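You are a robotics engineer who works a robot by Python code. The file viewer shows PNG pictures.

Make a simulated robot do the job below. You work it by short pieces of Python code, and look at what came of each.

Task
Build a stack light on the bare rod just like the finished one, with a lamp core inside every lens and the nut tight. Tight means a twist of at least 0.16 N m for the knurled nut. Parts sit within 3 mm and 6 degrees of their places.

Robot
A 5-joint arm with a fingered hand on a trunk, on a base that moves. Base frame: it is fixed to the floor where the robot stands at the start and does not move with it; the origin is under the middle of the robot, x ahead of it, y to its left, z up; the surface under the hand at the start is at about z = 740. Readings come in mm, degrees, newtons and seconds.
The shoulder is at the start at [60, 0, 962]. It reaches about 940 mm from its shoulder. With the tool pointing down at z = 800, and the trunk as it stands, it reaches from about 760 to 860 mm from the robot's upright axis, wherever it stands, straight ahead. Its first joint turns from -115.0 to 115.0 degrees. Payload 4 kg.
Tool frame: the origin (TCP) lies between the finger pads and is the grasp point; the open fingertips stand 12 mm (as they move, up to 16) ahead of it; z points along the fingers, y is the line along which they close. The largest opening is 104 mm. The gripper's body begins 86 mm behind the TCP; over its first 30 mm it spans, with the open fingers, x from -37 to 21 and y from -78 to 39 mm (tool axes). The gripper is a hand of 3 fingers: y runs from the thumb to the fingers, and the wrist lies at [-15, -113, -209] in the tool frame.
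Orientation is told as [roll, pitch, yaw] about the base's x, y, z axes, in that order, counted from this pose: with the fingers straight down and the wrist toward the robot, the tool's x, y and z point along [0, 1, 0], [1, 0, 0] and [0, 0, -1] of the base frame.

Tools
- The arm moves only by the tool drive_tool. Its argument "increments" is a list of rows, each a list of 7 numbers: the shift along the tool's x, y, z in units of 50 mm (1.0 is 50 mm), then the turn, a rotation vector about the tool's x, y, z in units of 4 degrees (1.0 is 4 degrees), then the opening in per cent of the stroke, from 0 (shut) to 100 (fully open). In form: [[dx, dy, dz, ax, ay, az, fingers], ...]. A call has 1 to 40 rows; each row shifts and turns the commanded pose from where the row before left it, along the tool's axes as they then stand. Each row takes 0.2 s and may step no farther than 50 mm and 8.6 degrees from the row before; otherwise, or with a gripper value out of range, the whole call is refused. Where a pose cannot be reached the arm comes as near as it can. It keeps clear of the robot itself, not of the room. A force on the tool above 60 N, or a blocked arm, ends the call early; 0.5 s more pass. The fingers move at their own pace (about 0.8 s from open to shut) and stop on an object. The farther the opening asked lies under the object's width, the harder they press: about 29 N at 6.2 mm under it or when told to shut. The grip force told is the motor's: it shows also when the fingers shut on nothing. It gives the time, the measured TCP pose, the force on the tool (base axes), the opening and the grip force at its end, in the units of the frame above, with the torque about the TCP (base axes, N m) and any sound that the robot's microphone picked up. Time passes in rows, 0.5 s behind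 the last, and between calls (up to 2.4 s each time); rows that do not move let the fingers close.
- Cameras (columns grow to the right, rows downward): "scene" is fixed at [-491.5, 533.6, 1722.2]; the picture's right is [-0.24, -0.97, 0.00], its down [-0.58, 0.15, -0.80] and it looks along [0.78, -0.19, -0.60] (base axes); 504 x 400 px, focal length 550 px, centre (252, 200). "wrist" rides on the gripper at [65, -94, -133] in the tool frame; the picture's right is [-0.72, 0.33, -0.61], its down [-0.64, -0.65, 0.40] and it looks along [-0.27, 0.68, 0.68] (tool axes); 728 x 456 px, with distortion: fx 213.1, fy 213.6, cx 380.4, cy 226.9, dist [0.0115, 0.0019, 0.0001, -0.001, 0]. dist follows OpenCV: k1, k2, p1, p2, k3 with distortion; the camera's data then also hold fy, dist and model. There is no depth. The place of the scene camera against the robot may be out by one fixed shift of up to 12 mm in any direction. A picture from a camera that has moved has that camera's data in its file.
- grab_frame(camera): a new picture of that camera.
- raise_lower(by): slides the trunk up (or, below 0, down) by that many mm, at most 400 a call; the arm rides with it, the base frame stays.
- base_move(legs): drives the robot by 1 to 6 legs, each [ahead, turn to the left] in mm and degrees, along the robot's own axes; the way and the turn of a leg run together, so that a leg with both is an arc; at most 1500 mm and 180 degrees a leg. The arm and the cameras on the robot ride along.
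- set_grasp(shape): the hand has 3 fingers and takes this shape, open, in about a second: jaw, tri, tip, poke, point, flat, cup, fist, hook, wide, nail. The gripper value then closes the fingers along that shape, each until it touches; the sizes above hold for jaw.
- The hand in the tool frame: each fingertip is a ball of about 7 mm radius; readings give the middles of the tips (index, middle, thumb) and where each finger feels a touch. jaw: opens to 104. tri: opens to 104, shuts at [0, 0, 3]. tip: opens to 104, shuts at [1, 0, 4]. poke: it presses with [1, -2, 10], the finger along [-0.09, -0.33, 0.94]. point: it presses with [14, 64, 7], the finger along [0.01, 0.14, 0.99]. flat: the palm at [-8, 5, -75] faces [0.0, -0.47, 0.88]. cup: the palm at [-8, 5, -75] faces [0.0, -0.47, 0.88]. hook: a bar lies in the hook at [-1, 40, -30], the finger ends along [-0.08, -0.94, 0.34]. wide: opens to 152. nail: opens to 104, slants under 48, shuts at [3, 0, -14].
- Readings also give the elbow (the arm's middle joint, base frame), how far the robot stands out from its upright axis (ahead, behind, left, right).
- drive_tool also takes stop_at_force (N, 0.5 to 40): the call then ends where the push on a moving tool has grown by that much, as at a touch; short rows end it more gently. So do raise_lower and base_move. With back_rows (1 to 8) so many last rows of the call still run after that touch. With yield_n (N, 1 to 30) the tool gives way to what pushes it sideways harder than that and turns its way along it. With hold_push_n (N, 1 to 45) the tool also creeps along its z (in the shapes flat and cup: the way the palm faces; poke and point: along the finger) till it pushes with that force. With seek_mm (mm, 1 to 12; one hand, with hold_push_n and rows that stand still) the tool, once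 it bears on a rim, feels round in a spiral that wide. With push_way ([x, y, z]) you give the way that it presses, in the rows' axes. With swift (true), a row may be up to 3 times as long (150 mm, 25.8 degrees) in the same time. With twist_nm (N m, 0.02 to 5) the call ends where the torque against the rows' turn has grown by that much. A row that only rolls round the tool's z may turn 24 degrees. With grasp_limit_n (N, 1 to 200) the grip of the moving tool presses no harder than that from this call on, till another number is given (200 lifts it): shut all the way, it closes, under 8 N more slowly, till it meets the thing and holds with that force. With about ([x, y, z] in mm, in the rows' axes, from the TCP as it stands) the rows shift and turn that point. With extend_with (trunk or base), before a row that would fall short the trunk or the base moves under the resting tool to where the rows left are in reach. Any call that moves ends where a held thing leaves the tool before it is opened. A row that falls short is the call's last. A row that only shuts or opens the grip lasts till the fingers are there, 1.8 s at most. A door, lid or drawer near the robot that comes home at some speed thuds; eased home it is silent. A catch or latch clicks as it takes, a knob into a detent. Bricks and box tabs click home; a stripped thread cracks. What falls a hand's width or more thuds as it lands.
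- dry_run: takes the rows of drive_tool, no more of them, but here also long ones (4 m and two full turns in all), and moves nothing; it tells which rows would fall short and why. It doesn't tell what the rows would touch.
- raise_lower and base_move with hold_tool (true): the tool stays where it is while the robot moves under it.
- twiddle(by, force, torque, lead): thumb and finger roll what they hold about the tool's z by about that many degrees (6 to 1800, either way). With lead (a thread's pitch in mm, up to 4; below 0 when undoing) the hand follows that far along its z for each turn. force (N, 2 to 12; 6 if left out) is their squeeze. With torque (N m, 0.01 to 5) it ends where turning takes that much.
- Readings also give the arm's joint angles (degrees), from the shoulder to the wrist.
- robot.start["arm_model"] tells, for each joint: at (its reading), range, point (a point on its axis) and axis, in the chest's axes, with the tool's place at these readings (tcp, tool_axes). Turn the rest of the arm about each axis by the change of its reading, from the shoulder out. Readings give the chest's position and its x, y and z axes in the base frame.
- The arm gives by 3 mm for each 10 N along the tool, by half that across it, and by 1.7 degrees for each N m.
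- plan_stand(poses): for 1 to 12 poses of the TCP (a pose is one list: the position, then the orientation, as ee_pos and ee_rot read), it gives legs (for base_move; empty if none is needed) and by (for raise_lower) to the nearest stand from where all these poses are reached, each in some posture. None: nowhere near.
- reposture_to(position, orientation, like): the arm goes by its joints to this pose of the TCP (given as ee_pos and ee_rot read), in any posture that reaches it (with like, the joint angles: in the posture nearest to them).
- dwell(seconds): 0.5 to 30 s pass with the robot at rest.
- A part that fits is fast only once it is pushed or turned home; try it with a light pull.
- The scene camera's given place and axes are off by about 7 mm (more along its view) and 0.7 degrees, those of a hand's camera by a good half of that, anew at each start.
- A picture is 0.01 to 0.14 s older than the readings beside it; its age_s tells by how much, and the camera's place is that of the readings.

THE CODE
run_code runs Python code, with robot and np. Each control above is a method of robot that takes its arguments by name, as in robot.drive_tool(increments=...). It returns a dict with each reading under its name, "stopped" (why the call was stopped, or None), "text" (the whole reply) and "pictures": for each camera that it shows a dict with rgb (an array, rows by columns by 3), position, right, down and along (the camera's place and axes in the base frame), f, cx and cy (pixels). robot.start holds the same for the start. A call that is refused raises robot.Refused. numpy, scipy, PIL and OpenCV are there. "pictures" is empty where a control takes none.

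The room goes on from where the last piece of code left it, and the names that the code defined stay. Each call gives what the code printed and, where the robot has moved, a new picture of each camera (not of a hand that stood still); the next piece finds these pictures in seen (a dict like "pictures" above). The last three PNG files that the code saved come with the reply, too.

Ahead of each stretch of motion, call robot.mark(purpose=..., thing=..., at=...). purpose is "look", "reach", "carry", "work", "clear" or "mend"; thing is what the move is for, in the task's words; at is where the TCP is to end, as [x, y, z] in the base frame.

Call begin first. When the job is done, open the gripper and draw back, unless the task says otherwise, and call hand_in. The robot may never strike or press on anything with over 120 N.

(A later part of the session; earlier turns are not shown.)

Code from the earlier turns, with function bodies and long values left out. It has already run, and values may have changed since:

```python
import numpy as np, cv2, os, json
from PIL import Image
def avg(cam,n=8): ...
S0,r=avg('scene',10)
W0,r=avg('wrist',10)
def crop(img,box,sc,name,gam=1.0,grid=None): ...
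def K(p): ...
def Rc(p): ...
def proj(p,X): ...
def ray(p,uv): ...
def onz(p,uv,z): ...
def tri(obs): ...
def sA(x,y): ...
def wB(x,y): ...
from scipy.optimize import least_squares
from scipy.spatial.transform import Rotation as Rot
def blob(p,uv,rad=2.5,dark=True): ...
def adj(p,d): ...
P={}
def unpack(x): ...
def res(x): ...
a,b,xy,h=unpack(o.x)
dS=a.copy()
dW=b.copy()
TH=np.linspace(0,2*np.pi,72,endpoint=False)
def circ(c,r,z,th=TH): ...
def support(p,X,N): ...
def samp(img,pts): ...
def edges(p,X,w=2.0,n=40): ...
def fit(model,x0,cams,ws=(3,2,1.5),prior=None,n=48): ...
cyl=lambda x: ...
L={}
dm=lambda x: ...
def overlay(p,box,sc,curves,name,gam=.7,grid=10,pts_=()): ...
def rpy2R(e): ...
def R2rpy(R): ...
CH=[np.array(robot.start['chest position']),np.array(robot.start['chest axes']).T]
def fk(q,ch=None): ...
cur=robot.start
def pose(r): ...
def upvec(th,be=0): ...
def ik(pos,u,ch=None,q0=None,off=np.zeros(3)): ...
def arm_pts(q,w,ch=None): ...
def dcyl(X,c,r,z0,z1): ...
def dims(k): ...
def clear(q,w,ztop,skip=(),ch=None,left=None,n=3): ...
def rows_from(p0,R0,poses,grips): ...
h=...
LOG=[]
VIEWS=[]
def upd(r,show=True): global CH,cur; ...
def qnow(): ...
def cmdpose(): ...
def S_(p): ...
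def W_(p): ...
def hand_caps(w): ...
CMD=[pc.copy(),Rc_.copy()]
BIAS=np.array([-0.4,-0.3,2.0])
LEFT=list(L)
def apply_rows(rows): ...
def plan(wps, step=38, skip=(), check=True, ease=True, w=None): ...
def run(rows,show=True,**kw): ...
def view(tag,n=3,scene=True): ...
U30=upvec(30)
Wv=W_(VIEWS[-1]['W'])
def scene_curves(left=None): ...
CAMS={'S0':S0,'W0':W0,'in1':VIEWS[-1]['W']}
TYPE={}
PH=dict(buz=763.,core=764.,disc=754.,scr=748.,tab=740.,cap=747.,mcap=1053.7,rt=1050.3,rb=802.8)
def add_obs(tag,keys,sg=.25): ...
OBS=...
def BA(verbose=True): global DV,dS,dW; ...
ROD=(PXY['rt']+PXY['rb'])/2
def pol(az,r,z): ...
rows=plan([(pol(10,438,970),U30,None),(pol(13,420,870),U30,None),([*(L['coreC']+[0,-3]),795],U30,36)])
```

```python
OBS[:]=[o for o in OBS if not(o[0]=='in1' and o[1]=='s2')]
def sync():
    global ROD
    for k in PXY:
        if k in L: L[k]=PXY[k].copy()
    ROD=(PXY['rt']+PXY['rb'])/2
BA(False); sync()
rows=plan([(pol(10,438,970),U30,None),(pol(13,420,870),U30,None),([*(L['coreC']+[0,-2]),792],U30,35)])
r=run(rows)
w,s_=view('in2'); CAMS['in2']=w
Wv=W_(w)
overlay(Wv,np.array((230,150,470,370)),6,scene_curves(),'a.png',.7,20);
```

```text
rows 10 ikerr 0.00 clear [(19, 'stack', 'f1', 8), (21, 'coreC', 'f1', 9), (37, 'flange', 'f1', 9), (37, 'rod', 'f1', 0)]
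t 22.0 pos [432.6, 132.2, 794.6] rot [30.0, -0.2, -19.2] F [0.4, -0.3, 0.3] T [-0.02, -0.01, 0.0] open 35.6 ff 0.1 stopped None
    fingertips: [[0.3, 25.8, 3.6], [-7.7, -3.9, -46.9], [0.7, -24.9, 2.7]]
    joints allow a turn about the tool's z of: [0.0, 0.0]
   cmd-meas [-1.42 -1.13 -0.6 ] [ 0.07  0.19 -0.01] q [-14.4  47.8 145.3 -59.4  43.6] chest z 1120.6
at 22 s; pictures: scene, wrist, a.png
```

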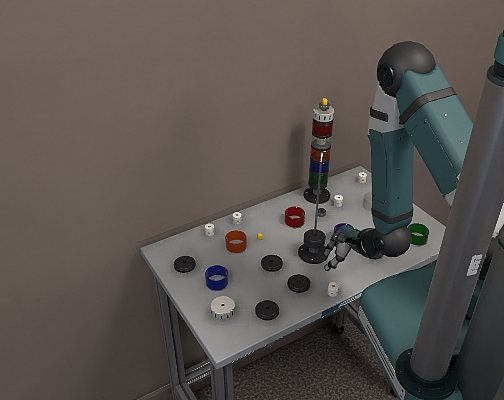

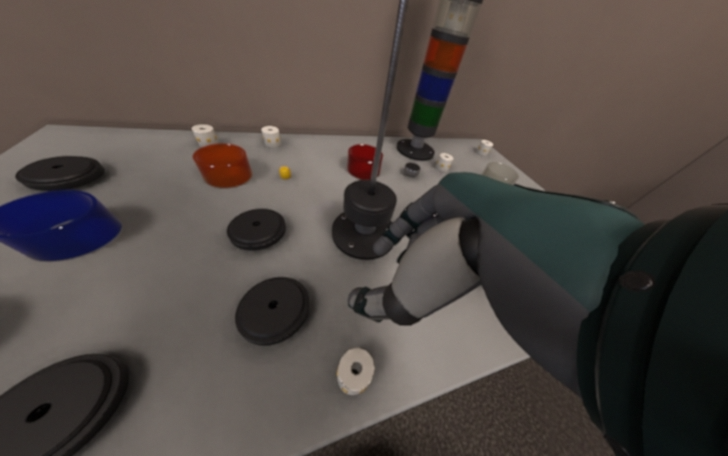

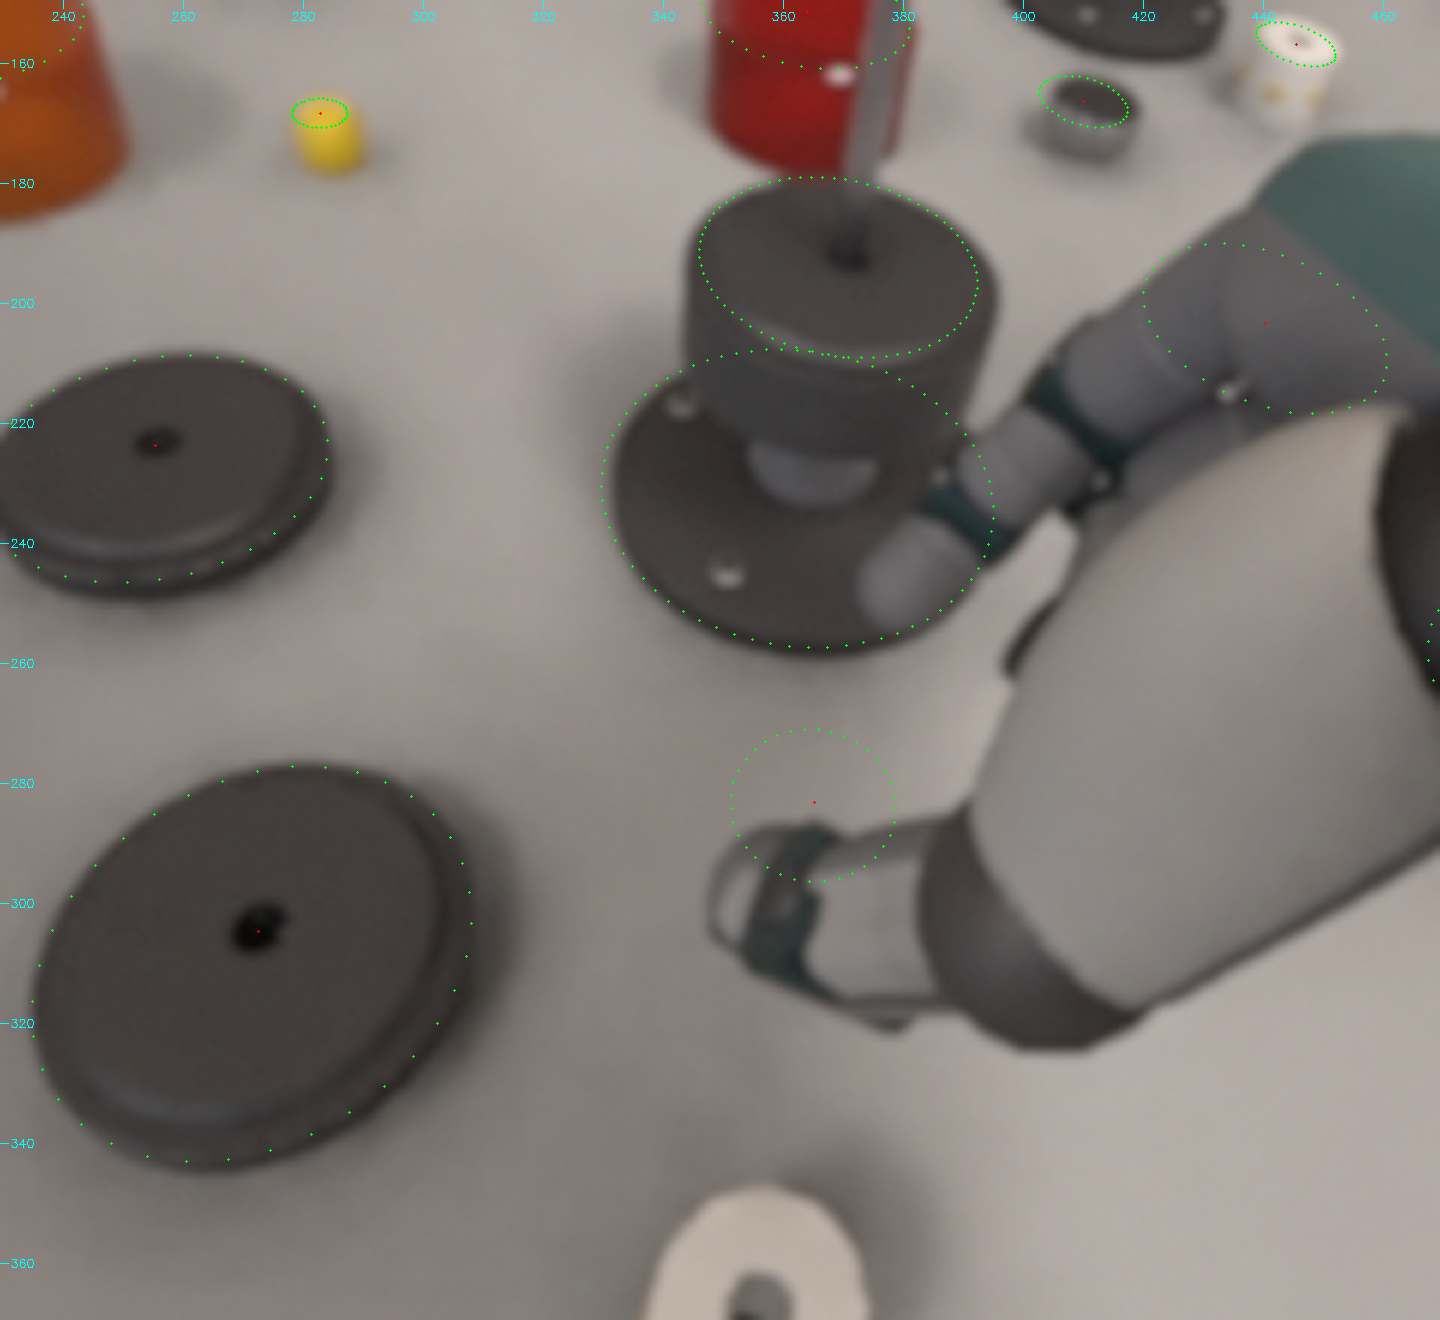

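```python
Sv=S_(s_)
overlay(Sv,np.array((165,160,445,330)),5,scene_curves(),'a.png',.7,20)
crop(Wv['rgb'],(320,330,400,410),10,'b.png',.8,10)
uw=blob(Wv,(356,368.5),10); us=blob(Sv,(333.5,285),2.5)
print(uw,us,onz(Wv,uw,PH['core']),onz(Sv,us,PH['core']),tri([(Wv,uw),(Sv,us)]))
print(LOG[-1]['text'])
d=np.abs(s_['f32']-VIEWS[-2]['S']['f32']).mean(2); Image.fromarray(cv2.resize(np.clip(d*4,0,255).astype(np.uint8),None,fx=2,fy=2)).save('c.png')
```

```text
[355.17 369.77] [332.94 285.53] [365.65 136.91 765.06] [367.54 136.96 765.06] (array([365.5 , 137.45, 767.14]), [array([-0.5, -0.3]), array([0.2, 0. ])])
t: 22.0
ee_pos: [432.6, 132.2, 794.6]
ee_rot: [30.0, -0.2, -19.2]
force: [0.4, -0.3, 0.3]
torque: [-0.02, -0.01, 0.0]
opening: 35.6
finger_force: 0.1
shape: tip
fingertips: [[0.3, 25.8, 3.6], [-7.7, -3.9, -46.9], [0.7, -24.9, 2.7]]
joint angles: [-14.4, 47.8, 0.0, 145.3, 0.0, -59.4, 43.6]
elbow: [328.1, 68.9, 1321.9]
joints allow a turn about the tool's z of: [0.0, 0.0]
trunk travel left (down, up): [-635.0, 355.0]
robot x, y, heading: [-0.7, -1.9, -0.1]
stands out: [477.0, 286.0, 326.0, 326.0]
chest position: [0.2, -0.1, 1120.6]
chest axes: [[1.0, 0.0, 0.0], [0.0, 1.0, -0.0001], [0.0, 0.0001, 1.0]]
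at 22 s; pictures: a.png, b.png, c.png
```

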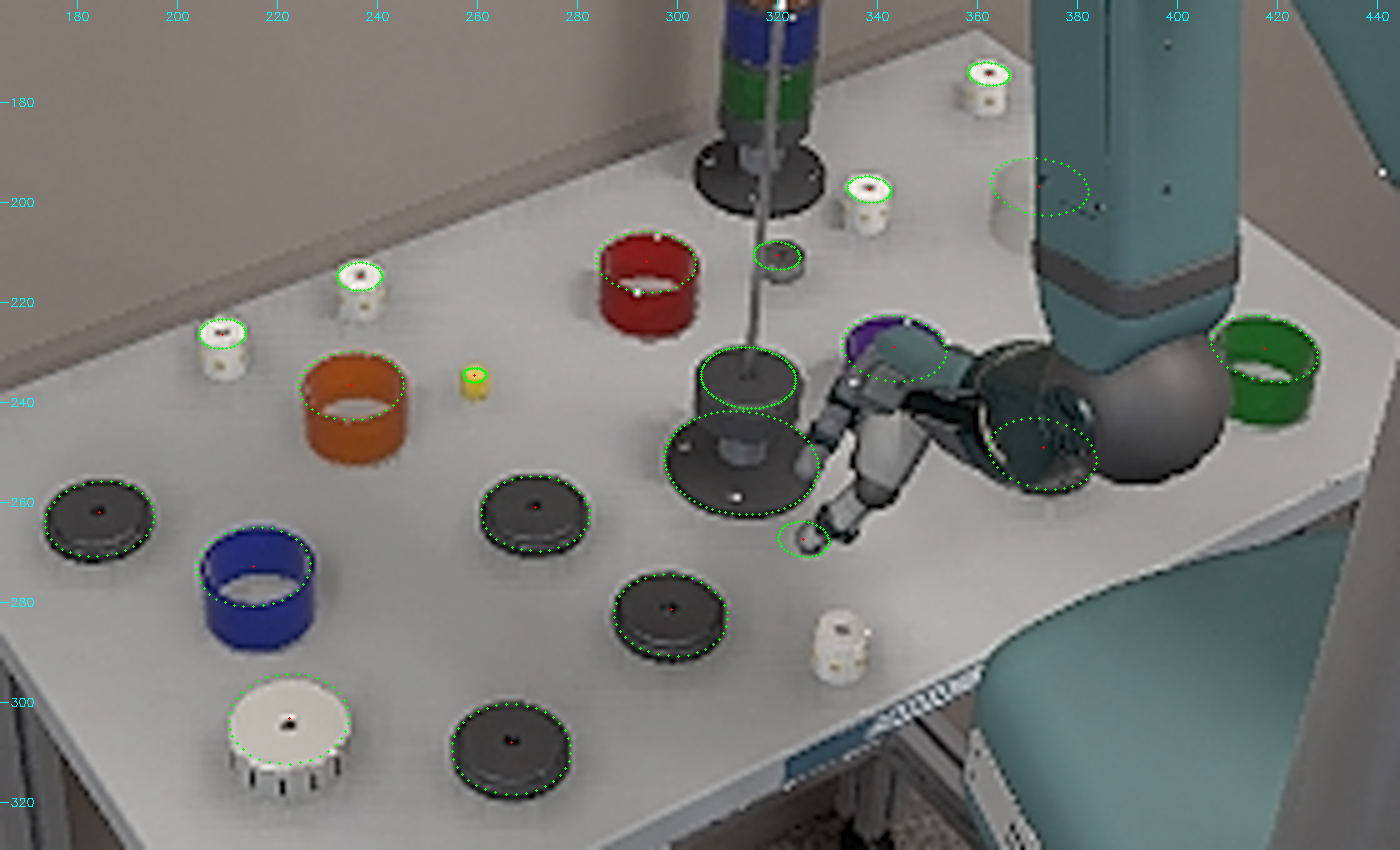

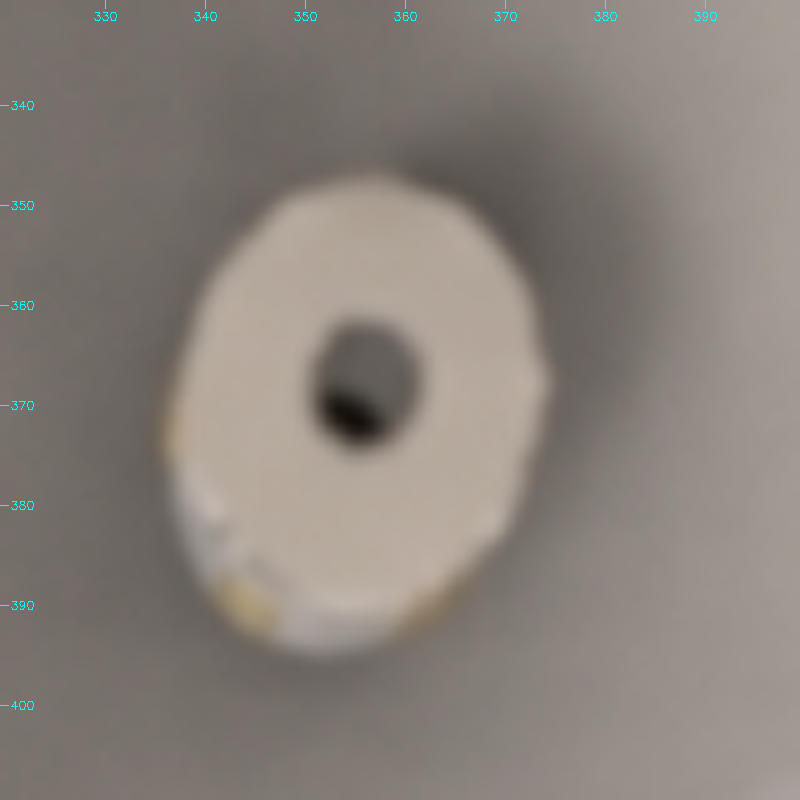

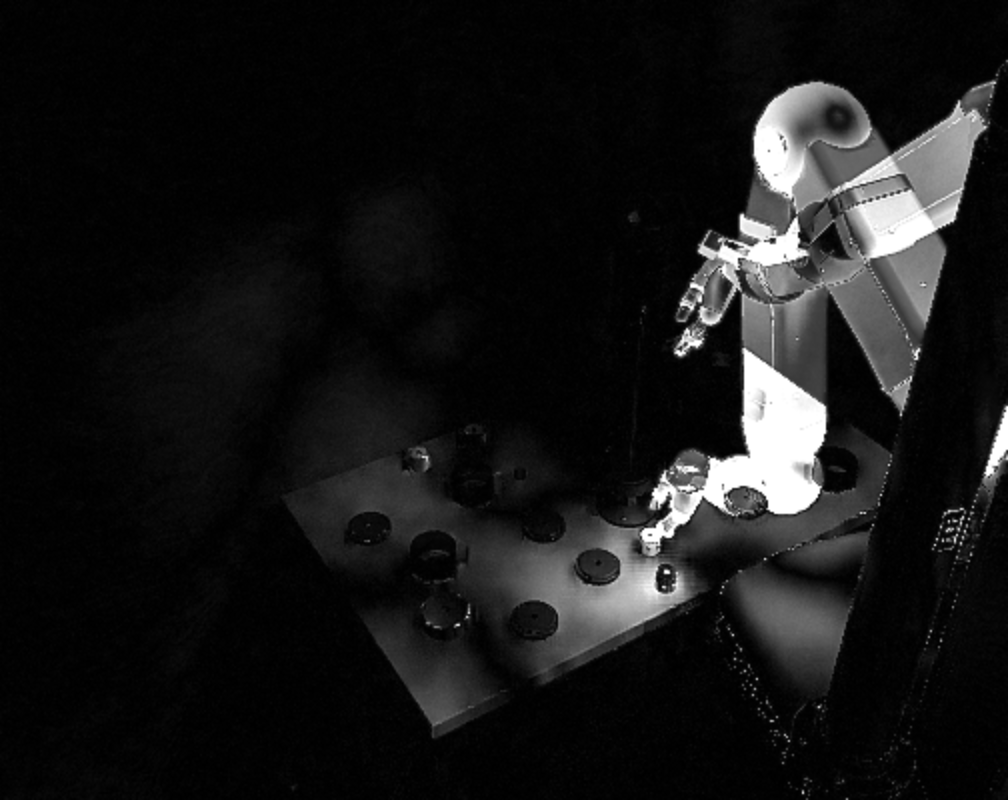

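```python
CAMS['S2']=s_
PXY['coreC2']=np.array([365.6,137.]); TYPE['coreC2']='core'
def ring_center(p,c,z,r,w=2.5,n=40,sel=None):
    x,e=fit(lambda x:circ(x[:2],x[2],z),[c[0],c[1],r],[p],(w,w*.7,1.2),None,n)
    return x,e,proj(p,[x[0],x[1],z])[0]
x,e,u=ring_center(Wv,PXY['coreC2'],765,3.7); print(x,e,u)
OBS+=[('in2','coreC2',u,.3),('S2','coreC2',us,.3)]
for k in ['d1','d2','d4']:
    x,e,u=ring_center(Wv,PXY[k],755.3,3.7); print(k,x,x[:2]-PXY[k],e,u); OBS.append(('in2',k,u,.3 if k!='d4' else .6))
add_obs('in2',['d5','s1'],.3)
OBS+=[('in2','rb',blob(Wv,(370.7,192.3),4),.7)]
for k in ['coreA','coreB','coreD','coreE']:
    uv=proj(Wv,[*PXY[k],765.2])[0]; u=blob(Wv,uv,1.5); print(k,u-uv); OBS.append(('in2',k,u,.5))
BA(); sync(); L['coreC']=PXY['coreC2'].copy()
Wv=W_(CAMS['in2'])
dm=lambda x: np.r_[circ(x[:2],x[2],x[3]),circ(x[:2],x[2],x[4])]
for k in ['d1','d2','d5','d4']:
    print(k,fit(lambda x:dm(np.r_[PXY[k],x]),[27.5,745,751],[Wv],(2,1.5)))
for k in ['orange','blue']:
    print(k,fit(dm,[*L[k],27.5,741,772],[Wv,W_(CAMS['in1']),S_(S0)],(2,1.5)))
cs=[]
for k in ['d1','d2','d4']: cs+=[(circ(L[k],27.5,745),(0,255,0)),(circ(L[k],27.5,751),(0,255,255)),(circ(L[k],23,PH['disc']),(255,0,0)),(circ(L[k],3.7,PH['disc'],TH[::4]),(255,0,0))]
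overlay(Wv,np.array((215,195,325,355)),8,cs,'a.png',.45,20)
overlay(Wv,np.array((0,340,140,456)),8,cs,'b.png',.45,20)
for dz in (30,50,70):
    ch=[CH[0]+[0,0,dz],CH[1]]
    for z in (755,790):
        q,e=ik([*L['coreC'],z],U30,ch); print(dz,z,q,e)
p1,R1,_=fk(q,ch)
print(robot.plan_stand(poses=[[*map(float,p1),*map(float,R2rpy(R1))],[*map(float,p1-[0,0,35]),*map(float,R2rpy(R1))]])['text'])
```

```text
[366.85 136.33   3.73] 0.17340502056549667 [356.15 367.74]
d1 [495.04 252.68   3.55] [-0.4  -0.93] 0.06123035153422052 [255.96 223.28]
d2 [410.55 207.83   3.36] [ 0.05 -0.31] 0.13584359866707718 [272.67 304.11]
d4 [346.06 304.11   3.6 ] [ 0.27 -1.38] 0.187421002697171 [ 38.41 412.03]
d5 [ 56.   166.44] [2.34 1.28] 6.4
s1 [350.75 245.81] [0.33 0.03] 3.6
coreA [0.86 1.07]
coreB [0.93 0.64]
coreD [ 0.37 -0.04]
coreE [ 2.05 -4.84]
cost 35.6 n 59 dS [-6.37  2.71  4.28  0.26  0.51  0.06] dW [ 2.27  1.78  0.04  0.2   0.19 -0.35] sd [1.65 1.47 2.32 0.11 0.1  0.13]
{'buz': 761.8, 'core': 763.5, 'disc': 753.6, 'scr': 747.8, 'tab': 739.2, 'cap': 746.5, 'mcap': 1051.3, 'rt': 1047.8, 'rb': 802.2} sd rt [2.12 1.59] 2.03
{'coreA': [657.5, 386.7], 'coreB': [688.4, 303.4], 'coreC': [431.0, 134.2], 'coreD': [696.3, -0.7], 'coreE': [790.6, -114.8], 'd1': [495.2, 254.4], 'd2': [410.2, 209.3], 'd3': [475.2, -14.2], 's1': [482.6, 151.6], 's2': [495.8, 110.1], 'cor': [873.2, -144.5], 'cap': [603.7, 258.8], 'mcap': [749.4, 46.1], 'rt': [512.2, 137.6], 'rb': [511.6, 137.7], 'd4': [345.6, 306.6], 'd5': [544.3, 470.8], 'buz': [372.3, 405.9], 'coreC2': [366.3, 137.7]}
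S0 rms 0.17 
W0 rms 0.19 [ 0.08  0.02 -0.24 -0.02  0.   -0.  ]
in1 rms 0.18 [ 0.23  0.01  0.42  0.01 -0.08  0.02]
in2 rms 1.00 [-0.28 -0.   -0.13  0.01  0.09 -0.03]
S2 rms 0.14 
d1 (array([ 27.1 , 741.75, 749.7 ]), np.float64(0.25185716628097055))
d2 (array([ 27.25, 740.68, 750.13]), np.float64(0.18702933387982057))
d5 (array([ 26.36, 741.9 , 750.18]), np.float64(0.16247664774520842))
d4 (array([ 27.86, 749.23, 749.23]), np.float64(0.16665476361549736))
orange (array([589.33, 327.88,  27.37, 737.63, 769.22]), np.float64(0.19259797637114673))
blue (array([468.99, 402.42,  27.18, 738.32, 771.54]), np.float64(0.2000527540074657))
30 755 [-18.21  66.57 144.66 -77.46  43.81] 1.499999857657769e-06
30 790 [-18.37  60.36 147.   -73.58  43.82] 13.48161680298495
50 755 [-18.21  70.58 141.77 -78.58  43.81] 1.4999999908838706e-06
50 790 [-18.21  63.42 146.74 -76.4   43.81] 1.4999999244340518e-06
70 755 [-18.21  74.38 138.76 -79.37  43.81] 1.4999999908838209e-06
70 790 [-18.21  67.59 143.94 -77.77  43.81] 1.4999999242704413e-06
legs: []
by: 100.0
at 22 s; pictures: scene, wrist, a.png, b.png
```

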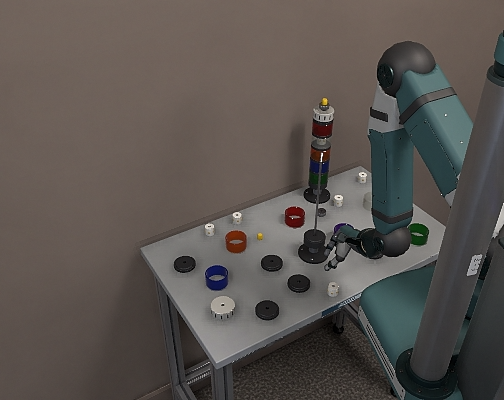

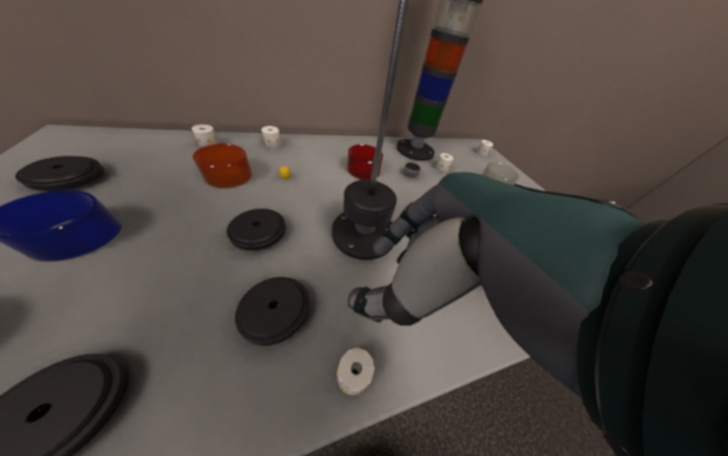

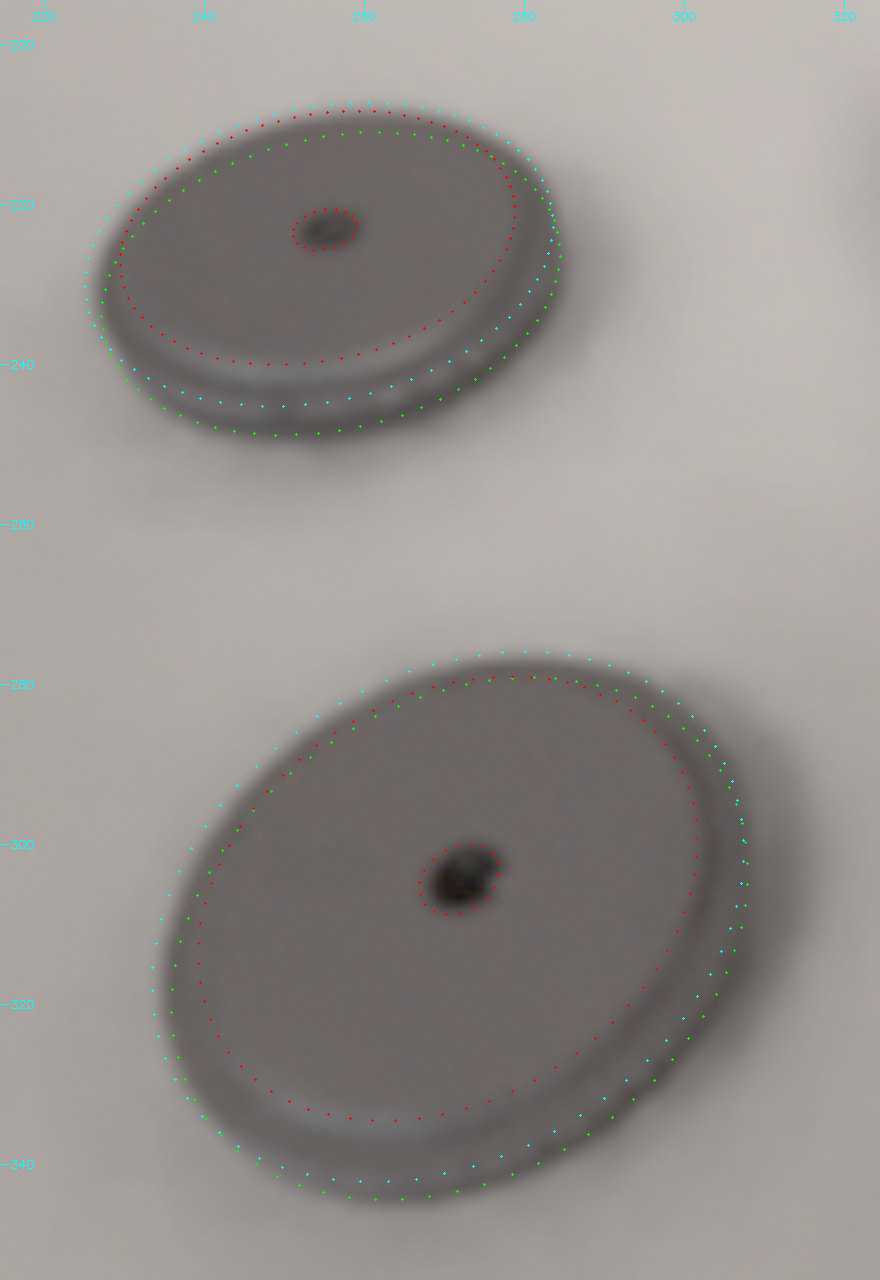

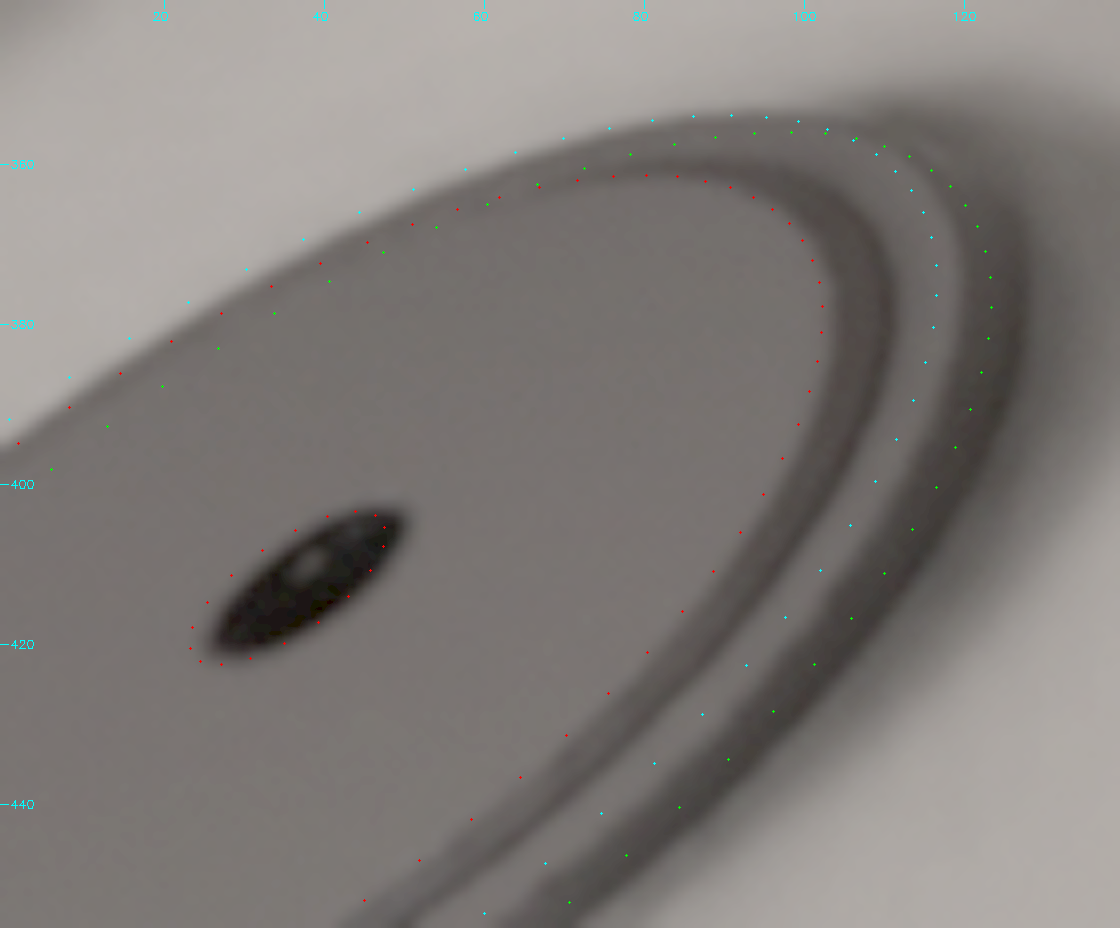

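```python
OBS[:]=[o for o in OBS if not(o[0]=='in2' and o[1] in('coreE','d5'))]
BA(False); sync(); L['coreC']=PXY['coreC2'].copy()
OFF=np.array([0.5,0.4,3.2])
def tcp_for(c,u,off=OFF):
    q,e=ik(c,u,None,None,off); return fk(q)[0]
def rebias():
    global BIAS
    BIAS=CMD[0]-pose(cur)[0]
robot.mark(purpose='reach',thing='lamp core',at=[*map(float,L['coreC']),756.])
upd(robot.raise_lower(by=70,hold_tool=True))
CMD[0],CMD[1]=cmdpose(); rebias(); print(BIAS,CH[0])
g=tcp_for([*L['coreC'],754],U30); print(g)
rows=plan([(g+[25,-1,36],U30,None),(g+[0,0,24],U30,38)],step=22)
t=robot.dry_run(increments=rows)['text']; print(t)
if t.startswith('every'):
    run(rows); w,s_=view('in3'); CAMS['in3']=w; Wv=W_(w)
    overlay(Wv,np.array((290,200,450,340)),8,scene_curves(),'a.png',.7,20,proj(Wv,np.array(cur['fingertips'])@pose(cur)[1].T+pose(cur)[0]))
```

```text
t 24.8 pos [430.6, 132.3, 793.2] rot [30.0, -0.1, -19.2] F [-0.1, -0.2, 0.0] T [0.01, -0.01, 0.0] open 36.6 ff 0.0 stopped None
    fingertips: [[0.3, 25.8, 3.6], [-7.7, -3.9, -46.9], [0.2, -25.3, 2.9]]
    out of reach, approached as far as the arm can: row 1
[ 0.14 -0.7  -0.54] [  -0.     0.8 1141. ]
[365.8  134.82 756.52]
rows 6 ikerr 14.80 clear [(0, 'coreC', 'th', 4), (27, 'stack', 'f1', 0), (41, 'flange', 'f1', 0), (42, 'd2', 'f1', 5)]
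would fall short: row 3, 4, 5 (row 3: joint 3 at its end (1 is at the shoulder); short by 7.0 mm and 0.0 degrees; the last pose is in reach with the trunk moved by 50.0 mm; with extend_with the robot looks for a place from which the rows are in reach)
fingertips at the last pose, as now bent (base frame): [[391.0, 129.0, 777.0], [354.0, 105.0, 817.0], [342.0, 143.0, 778.0]]
at 25 s; pictures: scene, wrist
```

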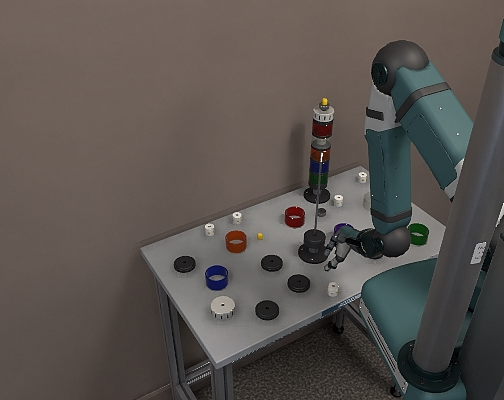

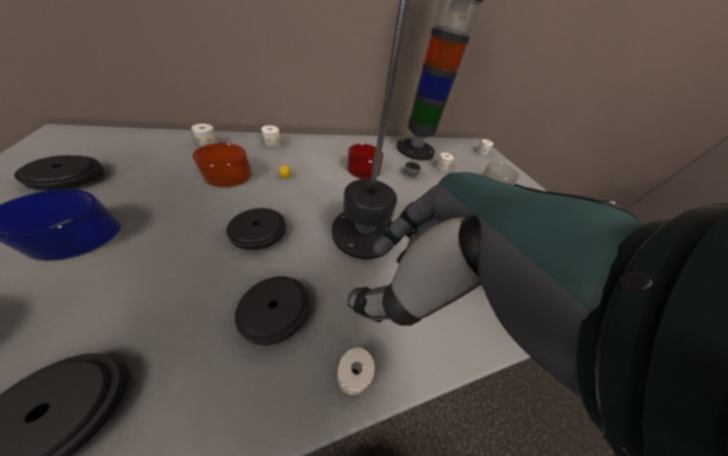

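```python
print(LOG[-1]['text'])
for z in (780,756.5):
  for tgt in ([430.6,132.3,743],[391,134,742],[365.8,134.8,z-50],[365.8,134.8,z-80]):
    q,e=ik(tgt,U30); p1,R1,_=fk(q)
    print(tgt,q.round(0),round(e,1),robot.dry_run(increments=rows_from(CMD[0],CMD[1],[(p1,R1)],[38]))['text'].split('\n')[0])
```

```text
t: 24.8
ee_pos: [430.6, 132.3, 793.2]
ee_rot: [30.0, -0.1, -19.2]
force: [-0.1, -0.2, 0.0]
torque: [0.01, -0.01, 0.0]
opening: 36.6
finger_force: 0.0
shape: tip
fingertips: [[0.3, 25.8, 3.6], [-7.7, -3.9, -46.9], [0.2, -25.3, 2.9]]
joint angles: [-14.4, 52.3, 0.0, 143.2, 0.0, -61.8, 43.7]
elbow: [341.6, 72.6, 1319.4]
out of reach, approached as far as the arm can: row 1
trunk travel left (down, up): [-653.0, 337.0]
robot x, y, heading: [-0.7, -1.9, -0.1]
stands out: [477.0, 286.0, 326.0, 326.0]
chest position: [-0.0, 0.8, 1141.0]
chest axes: [[1.0, 0.0, 0.0], [0.0, 1.0, -0.0001], [0.0, 0.0001, 1.0]]
[430.6, 132.3, 743] [-14.  63. 137. -66.  44.] 0.0 every row is in reach
[391, 134, 742] [-16.  65. 142. -73.  44.] 0.0 every row is in reach
[365.8, 134.8, 730] [-18.  70. 143. -79.  44.] 0.0 every row is in reach
[365.8, 134.8, 700] [-18.  76. 138. -80.  44.] 0.0 every row is in reach
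[430.6, 132.3, 743] [-14.  63. 137. -66.  44.] 0.0 every row is in reach
[391, 134, 742] [-16.  65. 142. -73.  44.] 0.0 every row is in reach
[365.8, 134.8, 706.5] [-18.  74. 139. -80.  44.] 0.0 every row is in reach
[365.8, 134.8, 676.5] [-18.  80. 134. -80.  44.] 0.0 every row is in reach
at 25 s; pictures: scene, wrist
```

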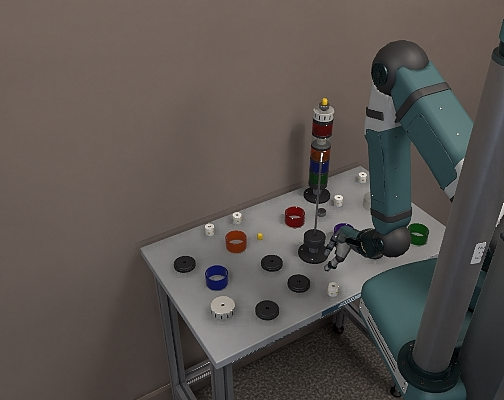

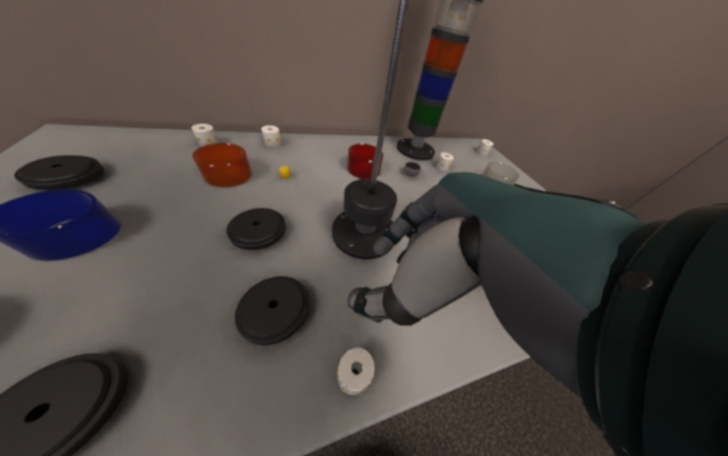

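```python
upd(robot.raise_lower(by=50))
CMD[0],CMD[1]=cmdpose(); rebias(); print(BIAS,CH[0])
BIAS=np.array([-0.5,-0.6,0.3])
g=tcp_for([*L['coreC'],754],U30); print(g)
rows=plan([(g+[12,-1,46],U30,None),(g+[0,0,24],U30,39)],step=22)
t=robot.dry_run(increments=rows)['text']; print(t)
def tips_w(): p,R=pose(cur); return np.array(cur['fingertips'])@R.T+p
if t.startswith('every'):
    run(rows); w,s_=view('in3'); CAMS['in3']=w; Wv=W_(w)
    overlay(Wv,np.array((290,200,450,340)),8,scene_curves(),'a.png',.7,20,proj(Wv,tips_w()))
```

```text
t 26.0 pos [431.6, 132.4, 842.4] rot [30.0, -0.1, -19.2] F [0.2, -0.2, -0.2] T [-0.01, -0.02, 0.03] open 36.6 ff 0.0 stopped None
    fingertips: [[0.3, 25.8, 3.6], [-7.7, -3.9, -46.9], [0.2, -25.3, 2.9]]
[-0.86 -0.8   0.26] [   0.6   -0.2 1190.5]
[365.81 134.82 756.52]
rows 7 ikerr 0.00 clear [(12, 'coreC', 'f1', 6), (42, 'stack', 'f1', 0), (50, 'rod', 'f1', 0), (51, 'd2', 'f1', 6)]
every row is in reach
fingertips at the last pose, as now bent (base frame): [[391.0, 129.0, 778.0], [354.0, 105.0, 818.0], [341.0, 143.0, 779.0]]
t 27.8 pos [365.6, 135.2, 782.1] rot [30.1, 0.0, -15.9] F [-0.8, 0.6, 0.3] T [0.04, 0.0, 0.01] open 40.3 ff 0.0 stopped None
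    fingertips: [[0.3, 26.9, 4.0], [-7.7, -3.9, -46.9], [0.6, -26.7, 3.1]]
    joints allow a turn about the tool's z of: [0.0, 0.0]
   cmd-meas [-0.29 -0.98 -1.28] [-0.1   0.03  0.13] q [-17.7  69.4 143.  -78.7  43.8] chest z 1190.5
at 28 s; pictures: scene, wrist, a.png
```

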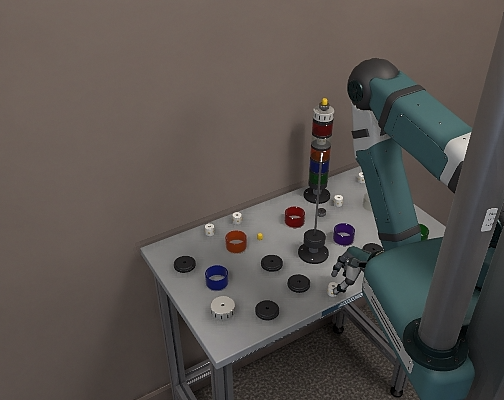

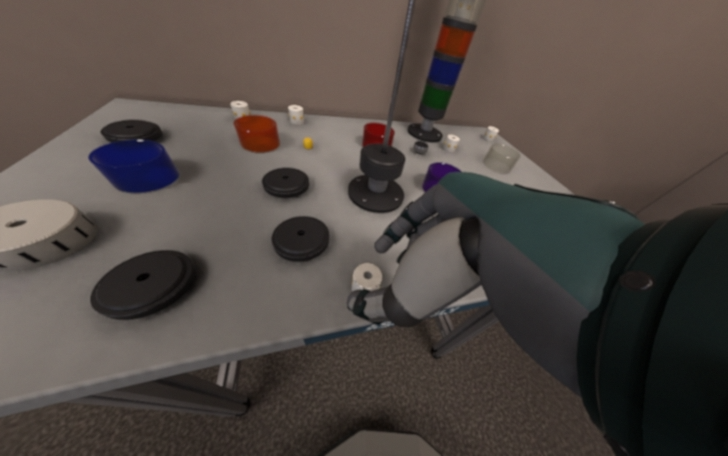

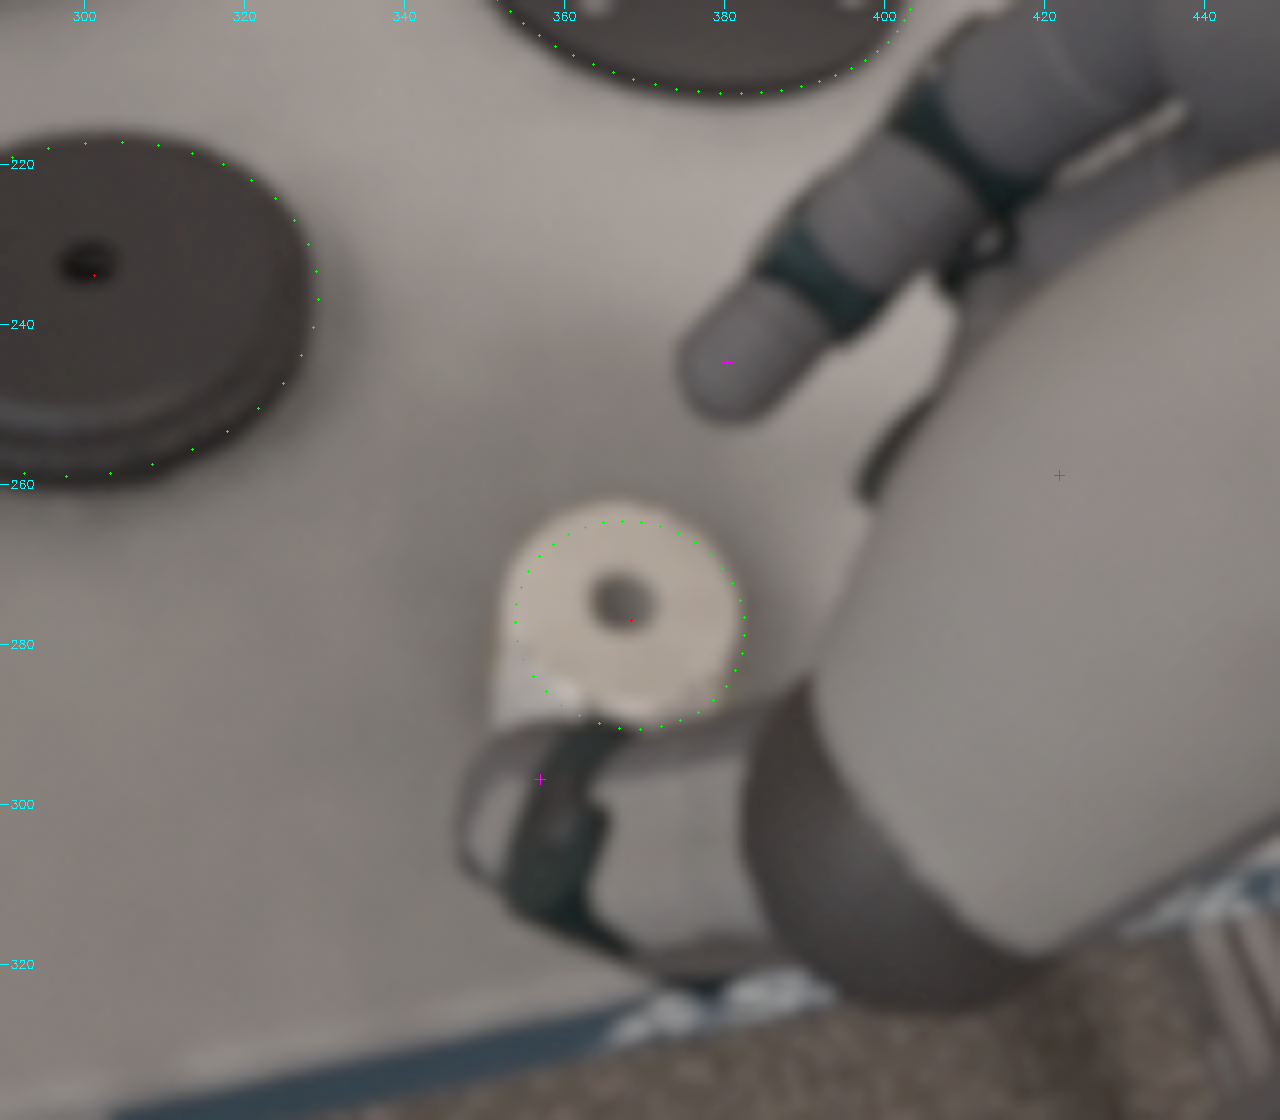

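```python
for v in VIEWS:
    p,R=v['pose']; print(v['tag'],R.T@(v['W']['position']-p),(Rc(v['W'])@R)[2]*100)
def add_ring(tag,keys,r=3.6,sg=.3,w=3):
    p=W_(CAMS[tag])
    for k in keys:
        z=PH[TYPE[k]]; u0=proj(p,[*PXY[k],z])[0]
        sz=np.abs(proj(p,circ(PXY[k],r,z))-u0).max()
        ub=blob(p,u0,max(2.5,sz*1.5+1)); c=onz(p,ub,z)
        x,e,u=ring_center(p,c,z,r,max(1.5,sz*.5)); print(k,'r %.2f e %.2f'%(x[2],e),u-u0,u-ub)
        if 2.6<x[2]<4.6: OBS.append((tag,k,u,sg*max(1,sz/5)))
add_ring('in3',['coreC2','d1','d2','d4','buz'])
add_obs('in3',['s1','s2'],.3)
OBS.append(('in3','rb',blob(Wv,proj(Wv,[*PXY['rb'],802.2])[0],3),.8))
import inspect
NOISE=[.55,.06]
def BA(verbose=True):
    global dS,dW,DV
    ks=list(PXY); ts=list(PH); vs=[c for c in CAMS if c[0]!='S']
    def un(x):
        o=12+2*len(ks); o2=o+len(ts)
        return x[:6],x[6:12],{k:x[12+2*i:14+2*i] for i,k in enumerate(ks)},{t:x[o+i] for i,t in enumerate(ts)},{v:x[o2+6*i:o2+6*i+6] for i,v in enumerate(vs)}
    grp={c:[o for o in OBS if o[0]==c] for c in CAMS}
    def res(x,parts=False):
        a,b,xy,h,dv=un(x); r=[]; pr={}
        for c,os_ in grp.items():
            if not os_: continue
            p=adj(CAMS[c],a if c[0]=='S' else b+dv[c])
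            e=proj(p,[[*xy[o[1]],h[TYPE[o[1]]]] for o in os_])-np.array([o[2] for o in os_]); pr[c]=e
            r.append((e/np.array([o[3] for o in os_])[:,None]).ravel())
        if parts: return pr
        for f in EXTRA: r.append(f(a,b,xy,h,dv))
        r+=[a[:3]/8,a[3:]/.45,b[:3]/2.5,b[3:]/.3,[(h['tab']-740)/3],(xy['rt']-xy['rb'])/.7]+[np.r_[v[:3]/NOISE[0],v[3:]/NOISE[1]] for v in dv.values()]
        return np.concatenate(r)
    x0=np.r_[dS,dW,np.concatenate([PXY[k] for k in ks]),[PH[t] for t in ts],np.concatenate([DV.get(v,np.zeros(6)) for v in vs])]
    o=least_squares(res,x0,loss='soft_l1',f_scale=2); dS,dW,xy_,h_,DV=un(o.x); PXY.update(xy_); PH.update(h_)
    sd=un(np.sqrt(np.diag(np.linalg.inv(o.jac.T@o.jac))))
    if verbose:
        print('cost',round(o.cost,1),'n',len(OBS),'dS',dS,'dW',dW,'sd',sd[1]); print({k:round(float(v),1) for k,v in PH.items()},'sd rt',sd[2]['rt'],round(sd[3]['rt'],2)); print({k:v.round(1).tolist() for k,v in PXY.items()})
        for c,e in res(o.x,True).items(): print(c,'rms %.2f'%np.sqrt((e**2).mean()),DV.get(c,''),[(o[1],x.round(1).tolist()) for o,x in zip(grp[c],e) if np.abs(x).max()>2.5*o[3]])
# the index tip in the hand camera ties the camera's mount to the hand
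def index_ball(p0,pos,R,tip):
    p=W_(p0); c=pos+R@tip; u0=proj(p,c)[0]; d=ray(p,u0); e1=np.cross(d,R[:,2]); e1/=np.linalg.norm(e1); e2=np.cross(d,e1)
    X=c+7*(np.outer(np.cos(TH),e1)+np.outer(np.sin(TH),e2)); e,N,g=edges(p,X,2.,48)
    back=proj(p,c-R[:,2]*10)[0]-u0; back/=np.linalg.norm(back); m=N@back<-0.05
    o=least_squares(lambda x:np.linalg.norm(e[m]-x[:2],axis=1)-x[2],[*u0,6.7],loss='soft_l1',f_scale=.2)
    return o.x,u0
TIPOBS=[]
for v in VIEWS:
    x,u0=index_ball(v['W'],*v['pose'],v['tips'][0]); print(v['tag'],x,x[:2]-u0)
    if v['tag']=='in3': TIPOBS.append((v,x[:2]))
def ex_tip(a,b,xy,h,dv): return np.concatenate([(proj(adj(v['W'],b),v['pose'][0]+v['pose'][1]@v['tips'][0])[0]-u)/.5 for v,u in TIPOBS])
EXTRA=[ex_tip]
BA(); sync(); L['coreC']=PXY['coreC2'].copy()
```

```text
in1 [  65.38  -96.47 -132.52] [-26.61  68.49  67.83]
in2 [  62.95  -95.07 -132.4 ] [-27.11  68.15  67.98]
in3 [  65.33  -93.33 -131.92] [-27.02  68.39  67.77]
coreC2 r 3.57 e 0.07 [-1.01 -2.49] [ 0.4  -0.13]
d1 r 3.33 e 0.05 [-0.53 -1.43] [ 0.07 -0.07]
d2 r 3.53 e 0.06 [-0.6  -1.85] [ 0.48 -0.4 ]
d4 r 3.42 e 0.09 [ 0.21 -2.5 ] [ 0.21 -0.14]
buz r 3.27 e 0.21 [ 2.05 -2.7 ] [ 1.2  -0.25]
s1 [363.85 199.91] [-0.8  -1.62] 3.1
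s2 [396.03 198.94] [-0.14 -1.31] 2.9
in1 [381.79 244.15   7.33] [-1.02  2.94]
in2 [384.43 247.04  11.81] [5.44 4.99]
in3 [381.19 245.46   7.49] [0.71 0.67]
cost 19.8 n 65 dS [-5.85  1.83  6.44  0.23  0.55  0.05] dW [ 1.97  0.95 -0.59  0.11  0.11 -0.34] sd [0.57 0.58 2.2  0.11 0.11 0.12]
{'buz': 763.0, 'core': 765.2, 'disc': 755.2, 'scr': 749.7, 'tab': 739.5, 'cap': 748.3, 'mcap': 1052.8, 'rt': 1049.1, 'rb': 804.5} sd rt [1.66 0.77] 2.01
{'coreA': [658.3, 386.7], 'coreB': [689.2, 303.5], 'coreC': [432.2, 134.6], 'coreD': [697.2, -0.3], 'coreE': [791.3, -113.8], 'd1': [496.3, 254.7], 'd2': [411.4, 209.5], 'd3': [476.3, -13.6], 's1': [483.7, 152.1], 's2': [496.8, 110.2], 'cor': [875.6, -144.5], 'cap': [604.6, 259.0], 'mcap': [749.7, 46.7], 'rt': [512.6, 138.1], 'rb': [512.2, 138.0], 'd4': [347.0, 306.5], 'd5': [545.5, 470.5], 'buz': [374.0, 405.7], 'coreC2': [367.4, 138.2]}
S0 rms 0.18  []
W0 rms 0.18 [ 0.2   0.1  -0.37 -0.   -0.01 -0.02] []
in1 rms 0.20 [-0.02 -0.03  0.98  0.01 -0.04  0.01] []
in2 rms 0.25 [-0.56 -0.63 -0.01 -0.04  0.05 -0.01] []
S2 rms 0.13  []
in3 rms 0.15 [ 0.35  0.71 -0.43  0.03  0.01  0.01] []
at 28 s; pictures: none, as the robot has not moved
```

```python
RAW=[(W0,pose(robot.start))]+[(dict(v['W']),v['pose']) for v in VIEWS]
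M0=(np.mean([R.T@(w['position']-p) for w,(p,R) in RAW],0)*1+np.array([65,-94,-133.])*3)/4
RM0=Rot.from_matrix([Rc(w)@R for w,(p,R) in RAW]).mean().as_matrix(); print(M0,RM0)
def cam_at(w,p,R):
    q=dict(w); q['position']=p+R@M0; q['right'],q['down'],q['along']=RM0@R.T; return q
def fuse(w,pr):
    p,R=pr; R2=Rc(w).T@RM0; Rm=Rot.from_matrix([R,R2]).mean().as_matrix()
    pm=(p+(w['position']-Rm@M0))/2
    return cam_at(w,pm,Rm),(pm,Rm)
CAMS['W0'],_=fuse(W0,pose(robot.start))
for v in VIEWS:
    v['W'],v['pose']=fuse(v['W'],v['pose']); CAMS[v['tag']]=v['W']
def view(tag,n=3,scene=True):
    w,_=avg('wrist',n); s_=avg('scene',n)[0] if scene else None
    w,pr=fuse(w,pose(cur)); CAMS[tag]=w
    VIEWS.append(dict(tag=tag,W=w,S=s_,pose=pr,q=qnow(),tips=np.array(cur['fingertips']),left=list(LEFT),cmd=(CMD[0].copy(),CMD[1].copy()))); return w,s_
NOISE=[.5,.06]
BA(); sync(); L['coreC']=PXY['coreC2'].copy()
def tool_from(tag):
    # tool pose that the landmarks give for this view
    c=adj(CAMS[tag],dW+DV[tag]); c0=adj(cam_at(CAMS[tag],np.zeros(3),np.eye(3)),dW)
    R=Rc(c).T@Rc(c0); return c['position']-R@c0['position'],R
p,R=tool_from('in3'); print(p,R2rpy(R),CMD[0]-p)
BIAS=CMD[0]-p
g=tcp_for([*L['coreC'],754.5],U30); print(g)
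rows=plan([(g,U30,None)],step=11,skip=('coreC',))
rows+=[[0,0,0,0,0,0,0]]
GRIP0=rows
r=run(rows,grasp_limit_n=12)
w,s_=view('g1'); Wv=W_(w)
overlay(Wv,np.array((320,215,430,325)),10,scene_curves(),'a.png',.7,10,proj(Wv,VIEWS[-1]['tips']@VIEWS[-1]['pose'][1].T+VIEWS[-1]['pose'][0]));
```

```text
[  64.95  -94.22 -132.78] [[-0.72  0.33 -0.61]
 [-0.64 -0.65  0.4 ]
 [-0.27  0.68  0.68]]
cost 15.4 n 65 dS [-6.03  0.52  6.45  0.24  0.56  0.03] dW [ 1.96  0.38 -0.47  0.12  0.17 -0.37] sd [0.56 0.57 2.18 0.1  0.11 0.11]
{'buz': 764.0, 'core': 766.1, 'disc': 756.0, 'scr': 750.5, 'tab': 739.6, 'cap': 749.1, 'mcap': 1053.0, 'rt': 1050.0, 'rb': 805.3} sd rt [1.64 0.76] 1.99
{'coreA': [658.9, 387.0], 'coreB': [689.7, 303.9], 'coreC': [432.7, 135.0], 'coreD': [697.6, 0.3], 'coreE': [791.6, -113.2], 'd1': [496.9, 255.1], 'd2': [411.9, 209.9], 'd3': [476.9, -13.1], 's1': [484.2, 152.5], 's2': [497.4, 110.7], 'cor': [876.5, -144.3], 'cap': [605.2, 259.4], 'mcap': [750.7, 46.8], 'rt': [513.2, 138.3], 'rb': [512.8, 138.3], 'd4': [347.6, 306.9], 'd5': [546.1, 470.9], 'buz': [374.5, 406.1], 'coreC2': [368.0, 138.6]}
S0 rms 0.18  []
W0 rms 0.18 [ 0.15  0.15 -0.25  0.   -0.01 -0.02] []
in1 rms 0.19 [-0.35 -0.27  0.44 -0.01  0.   -0.  ] []
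in2 rms 0.22 [-0.14  0.18 -0.14  0.01  0.03  0.01] []
S2 rms 0.12  []
in3 rms 0.14 [ 0.31  0.05 -0.05  0.01 -0.01 -0.01] []
[366.07 135.05 781.89] [ 30.1   -0.01 -15.98] [-0.76 -0.83 -1.07]
[367.11 136.77 757.02]
rows 5 ikerr 0.00 clear [(46, 'd2', 'f1', 3), (71, 'flange', 'f1', 4), (78, 'stack', 'f1', 2)]
t 30.7 pos [367.3, 135.7, 755.2] rot [30.1, 0.0, -15.8] F [0.3, 0.5, 0.1] T [0.02, -0.01, 0.02] open 20.4 ff 11.7 stopped None
    fingertips: [[1.4, 17.6, 3.7], [-8.7, -4.2, -52.8], [-0.3, -16.5, 3.5]]
    touch: [[1.4, 13.1, 4.1], -, [0.0, -11.1, 2.6]]
    joints allow a turn about the tool's z of: [0.0, 0.0]
   cmd-meas [-0.95  0.24  0.75] [-0.1   0.03  0.3 ] q [-17.8  74.3 138.7 -79.3  43.9] chest z 1190.5
at 31 s; pictures: scene, wrist, a.png
```

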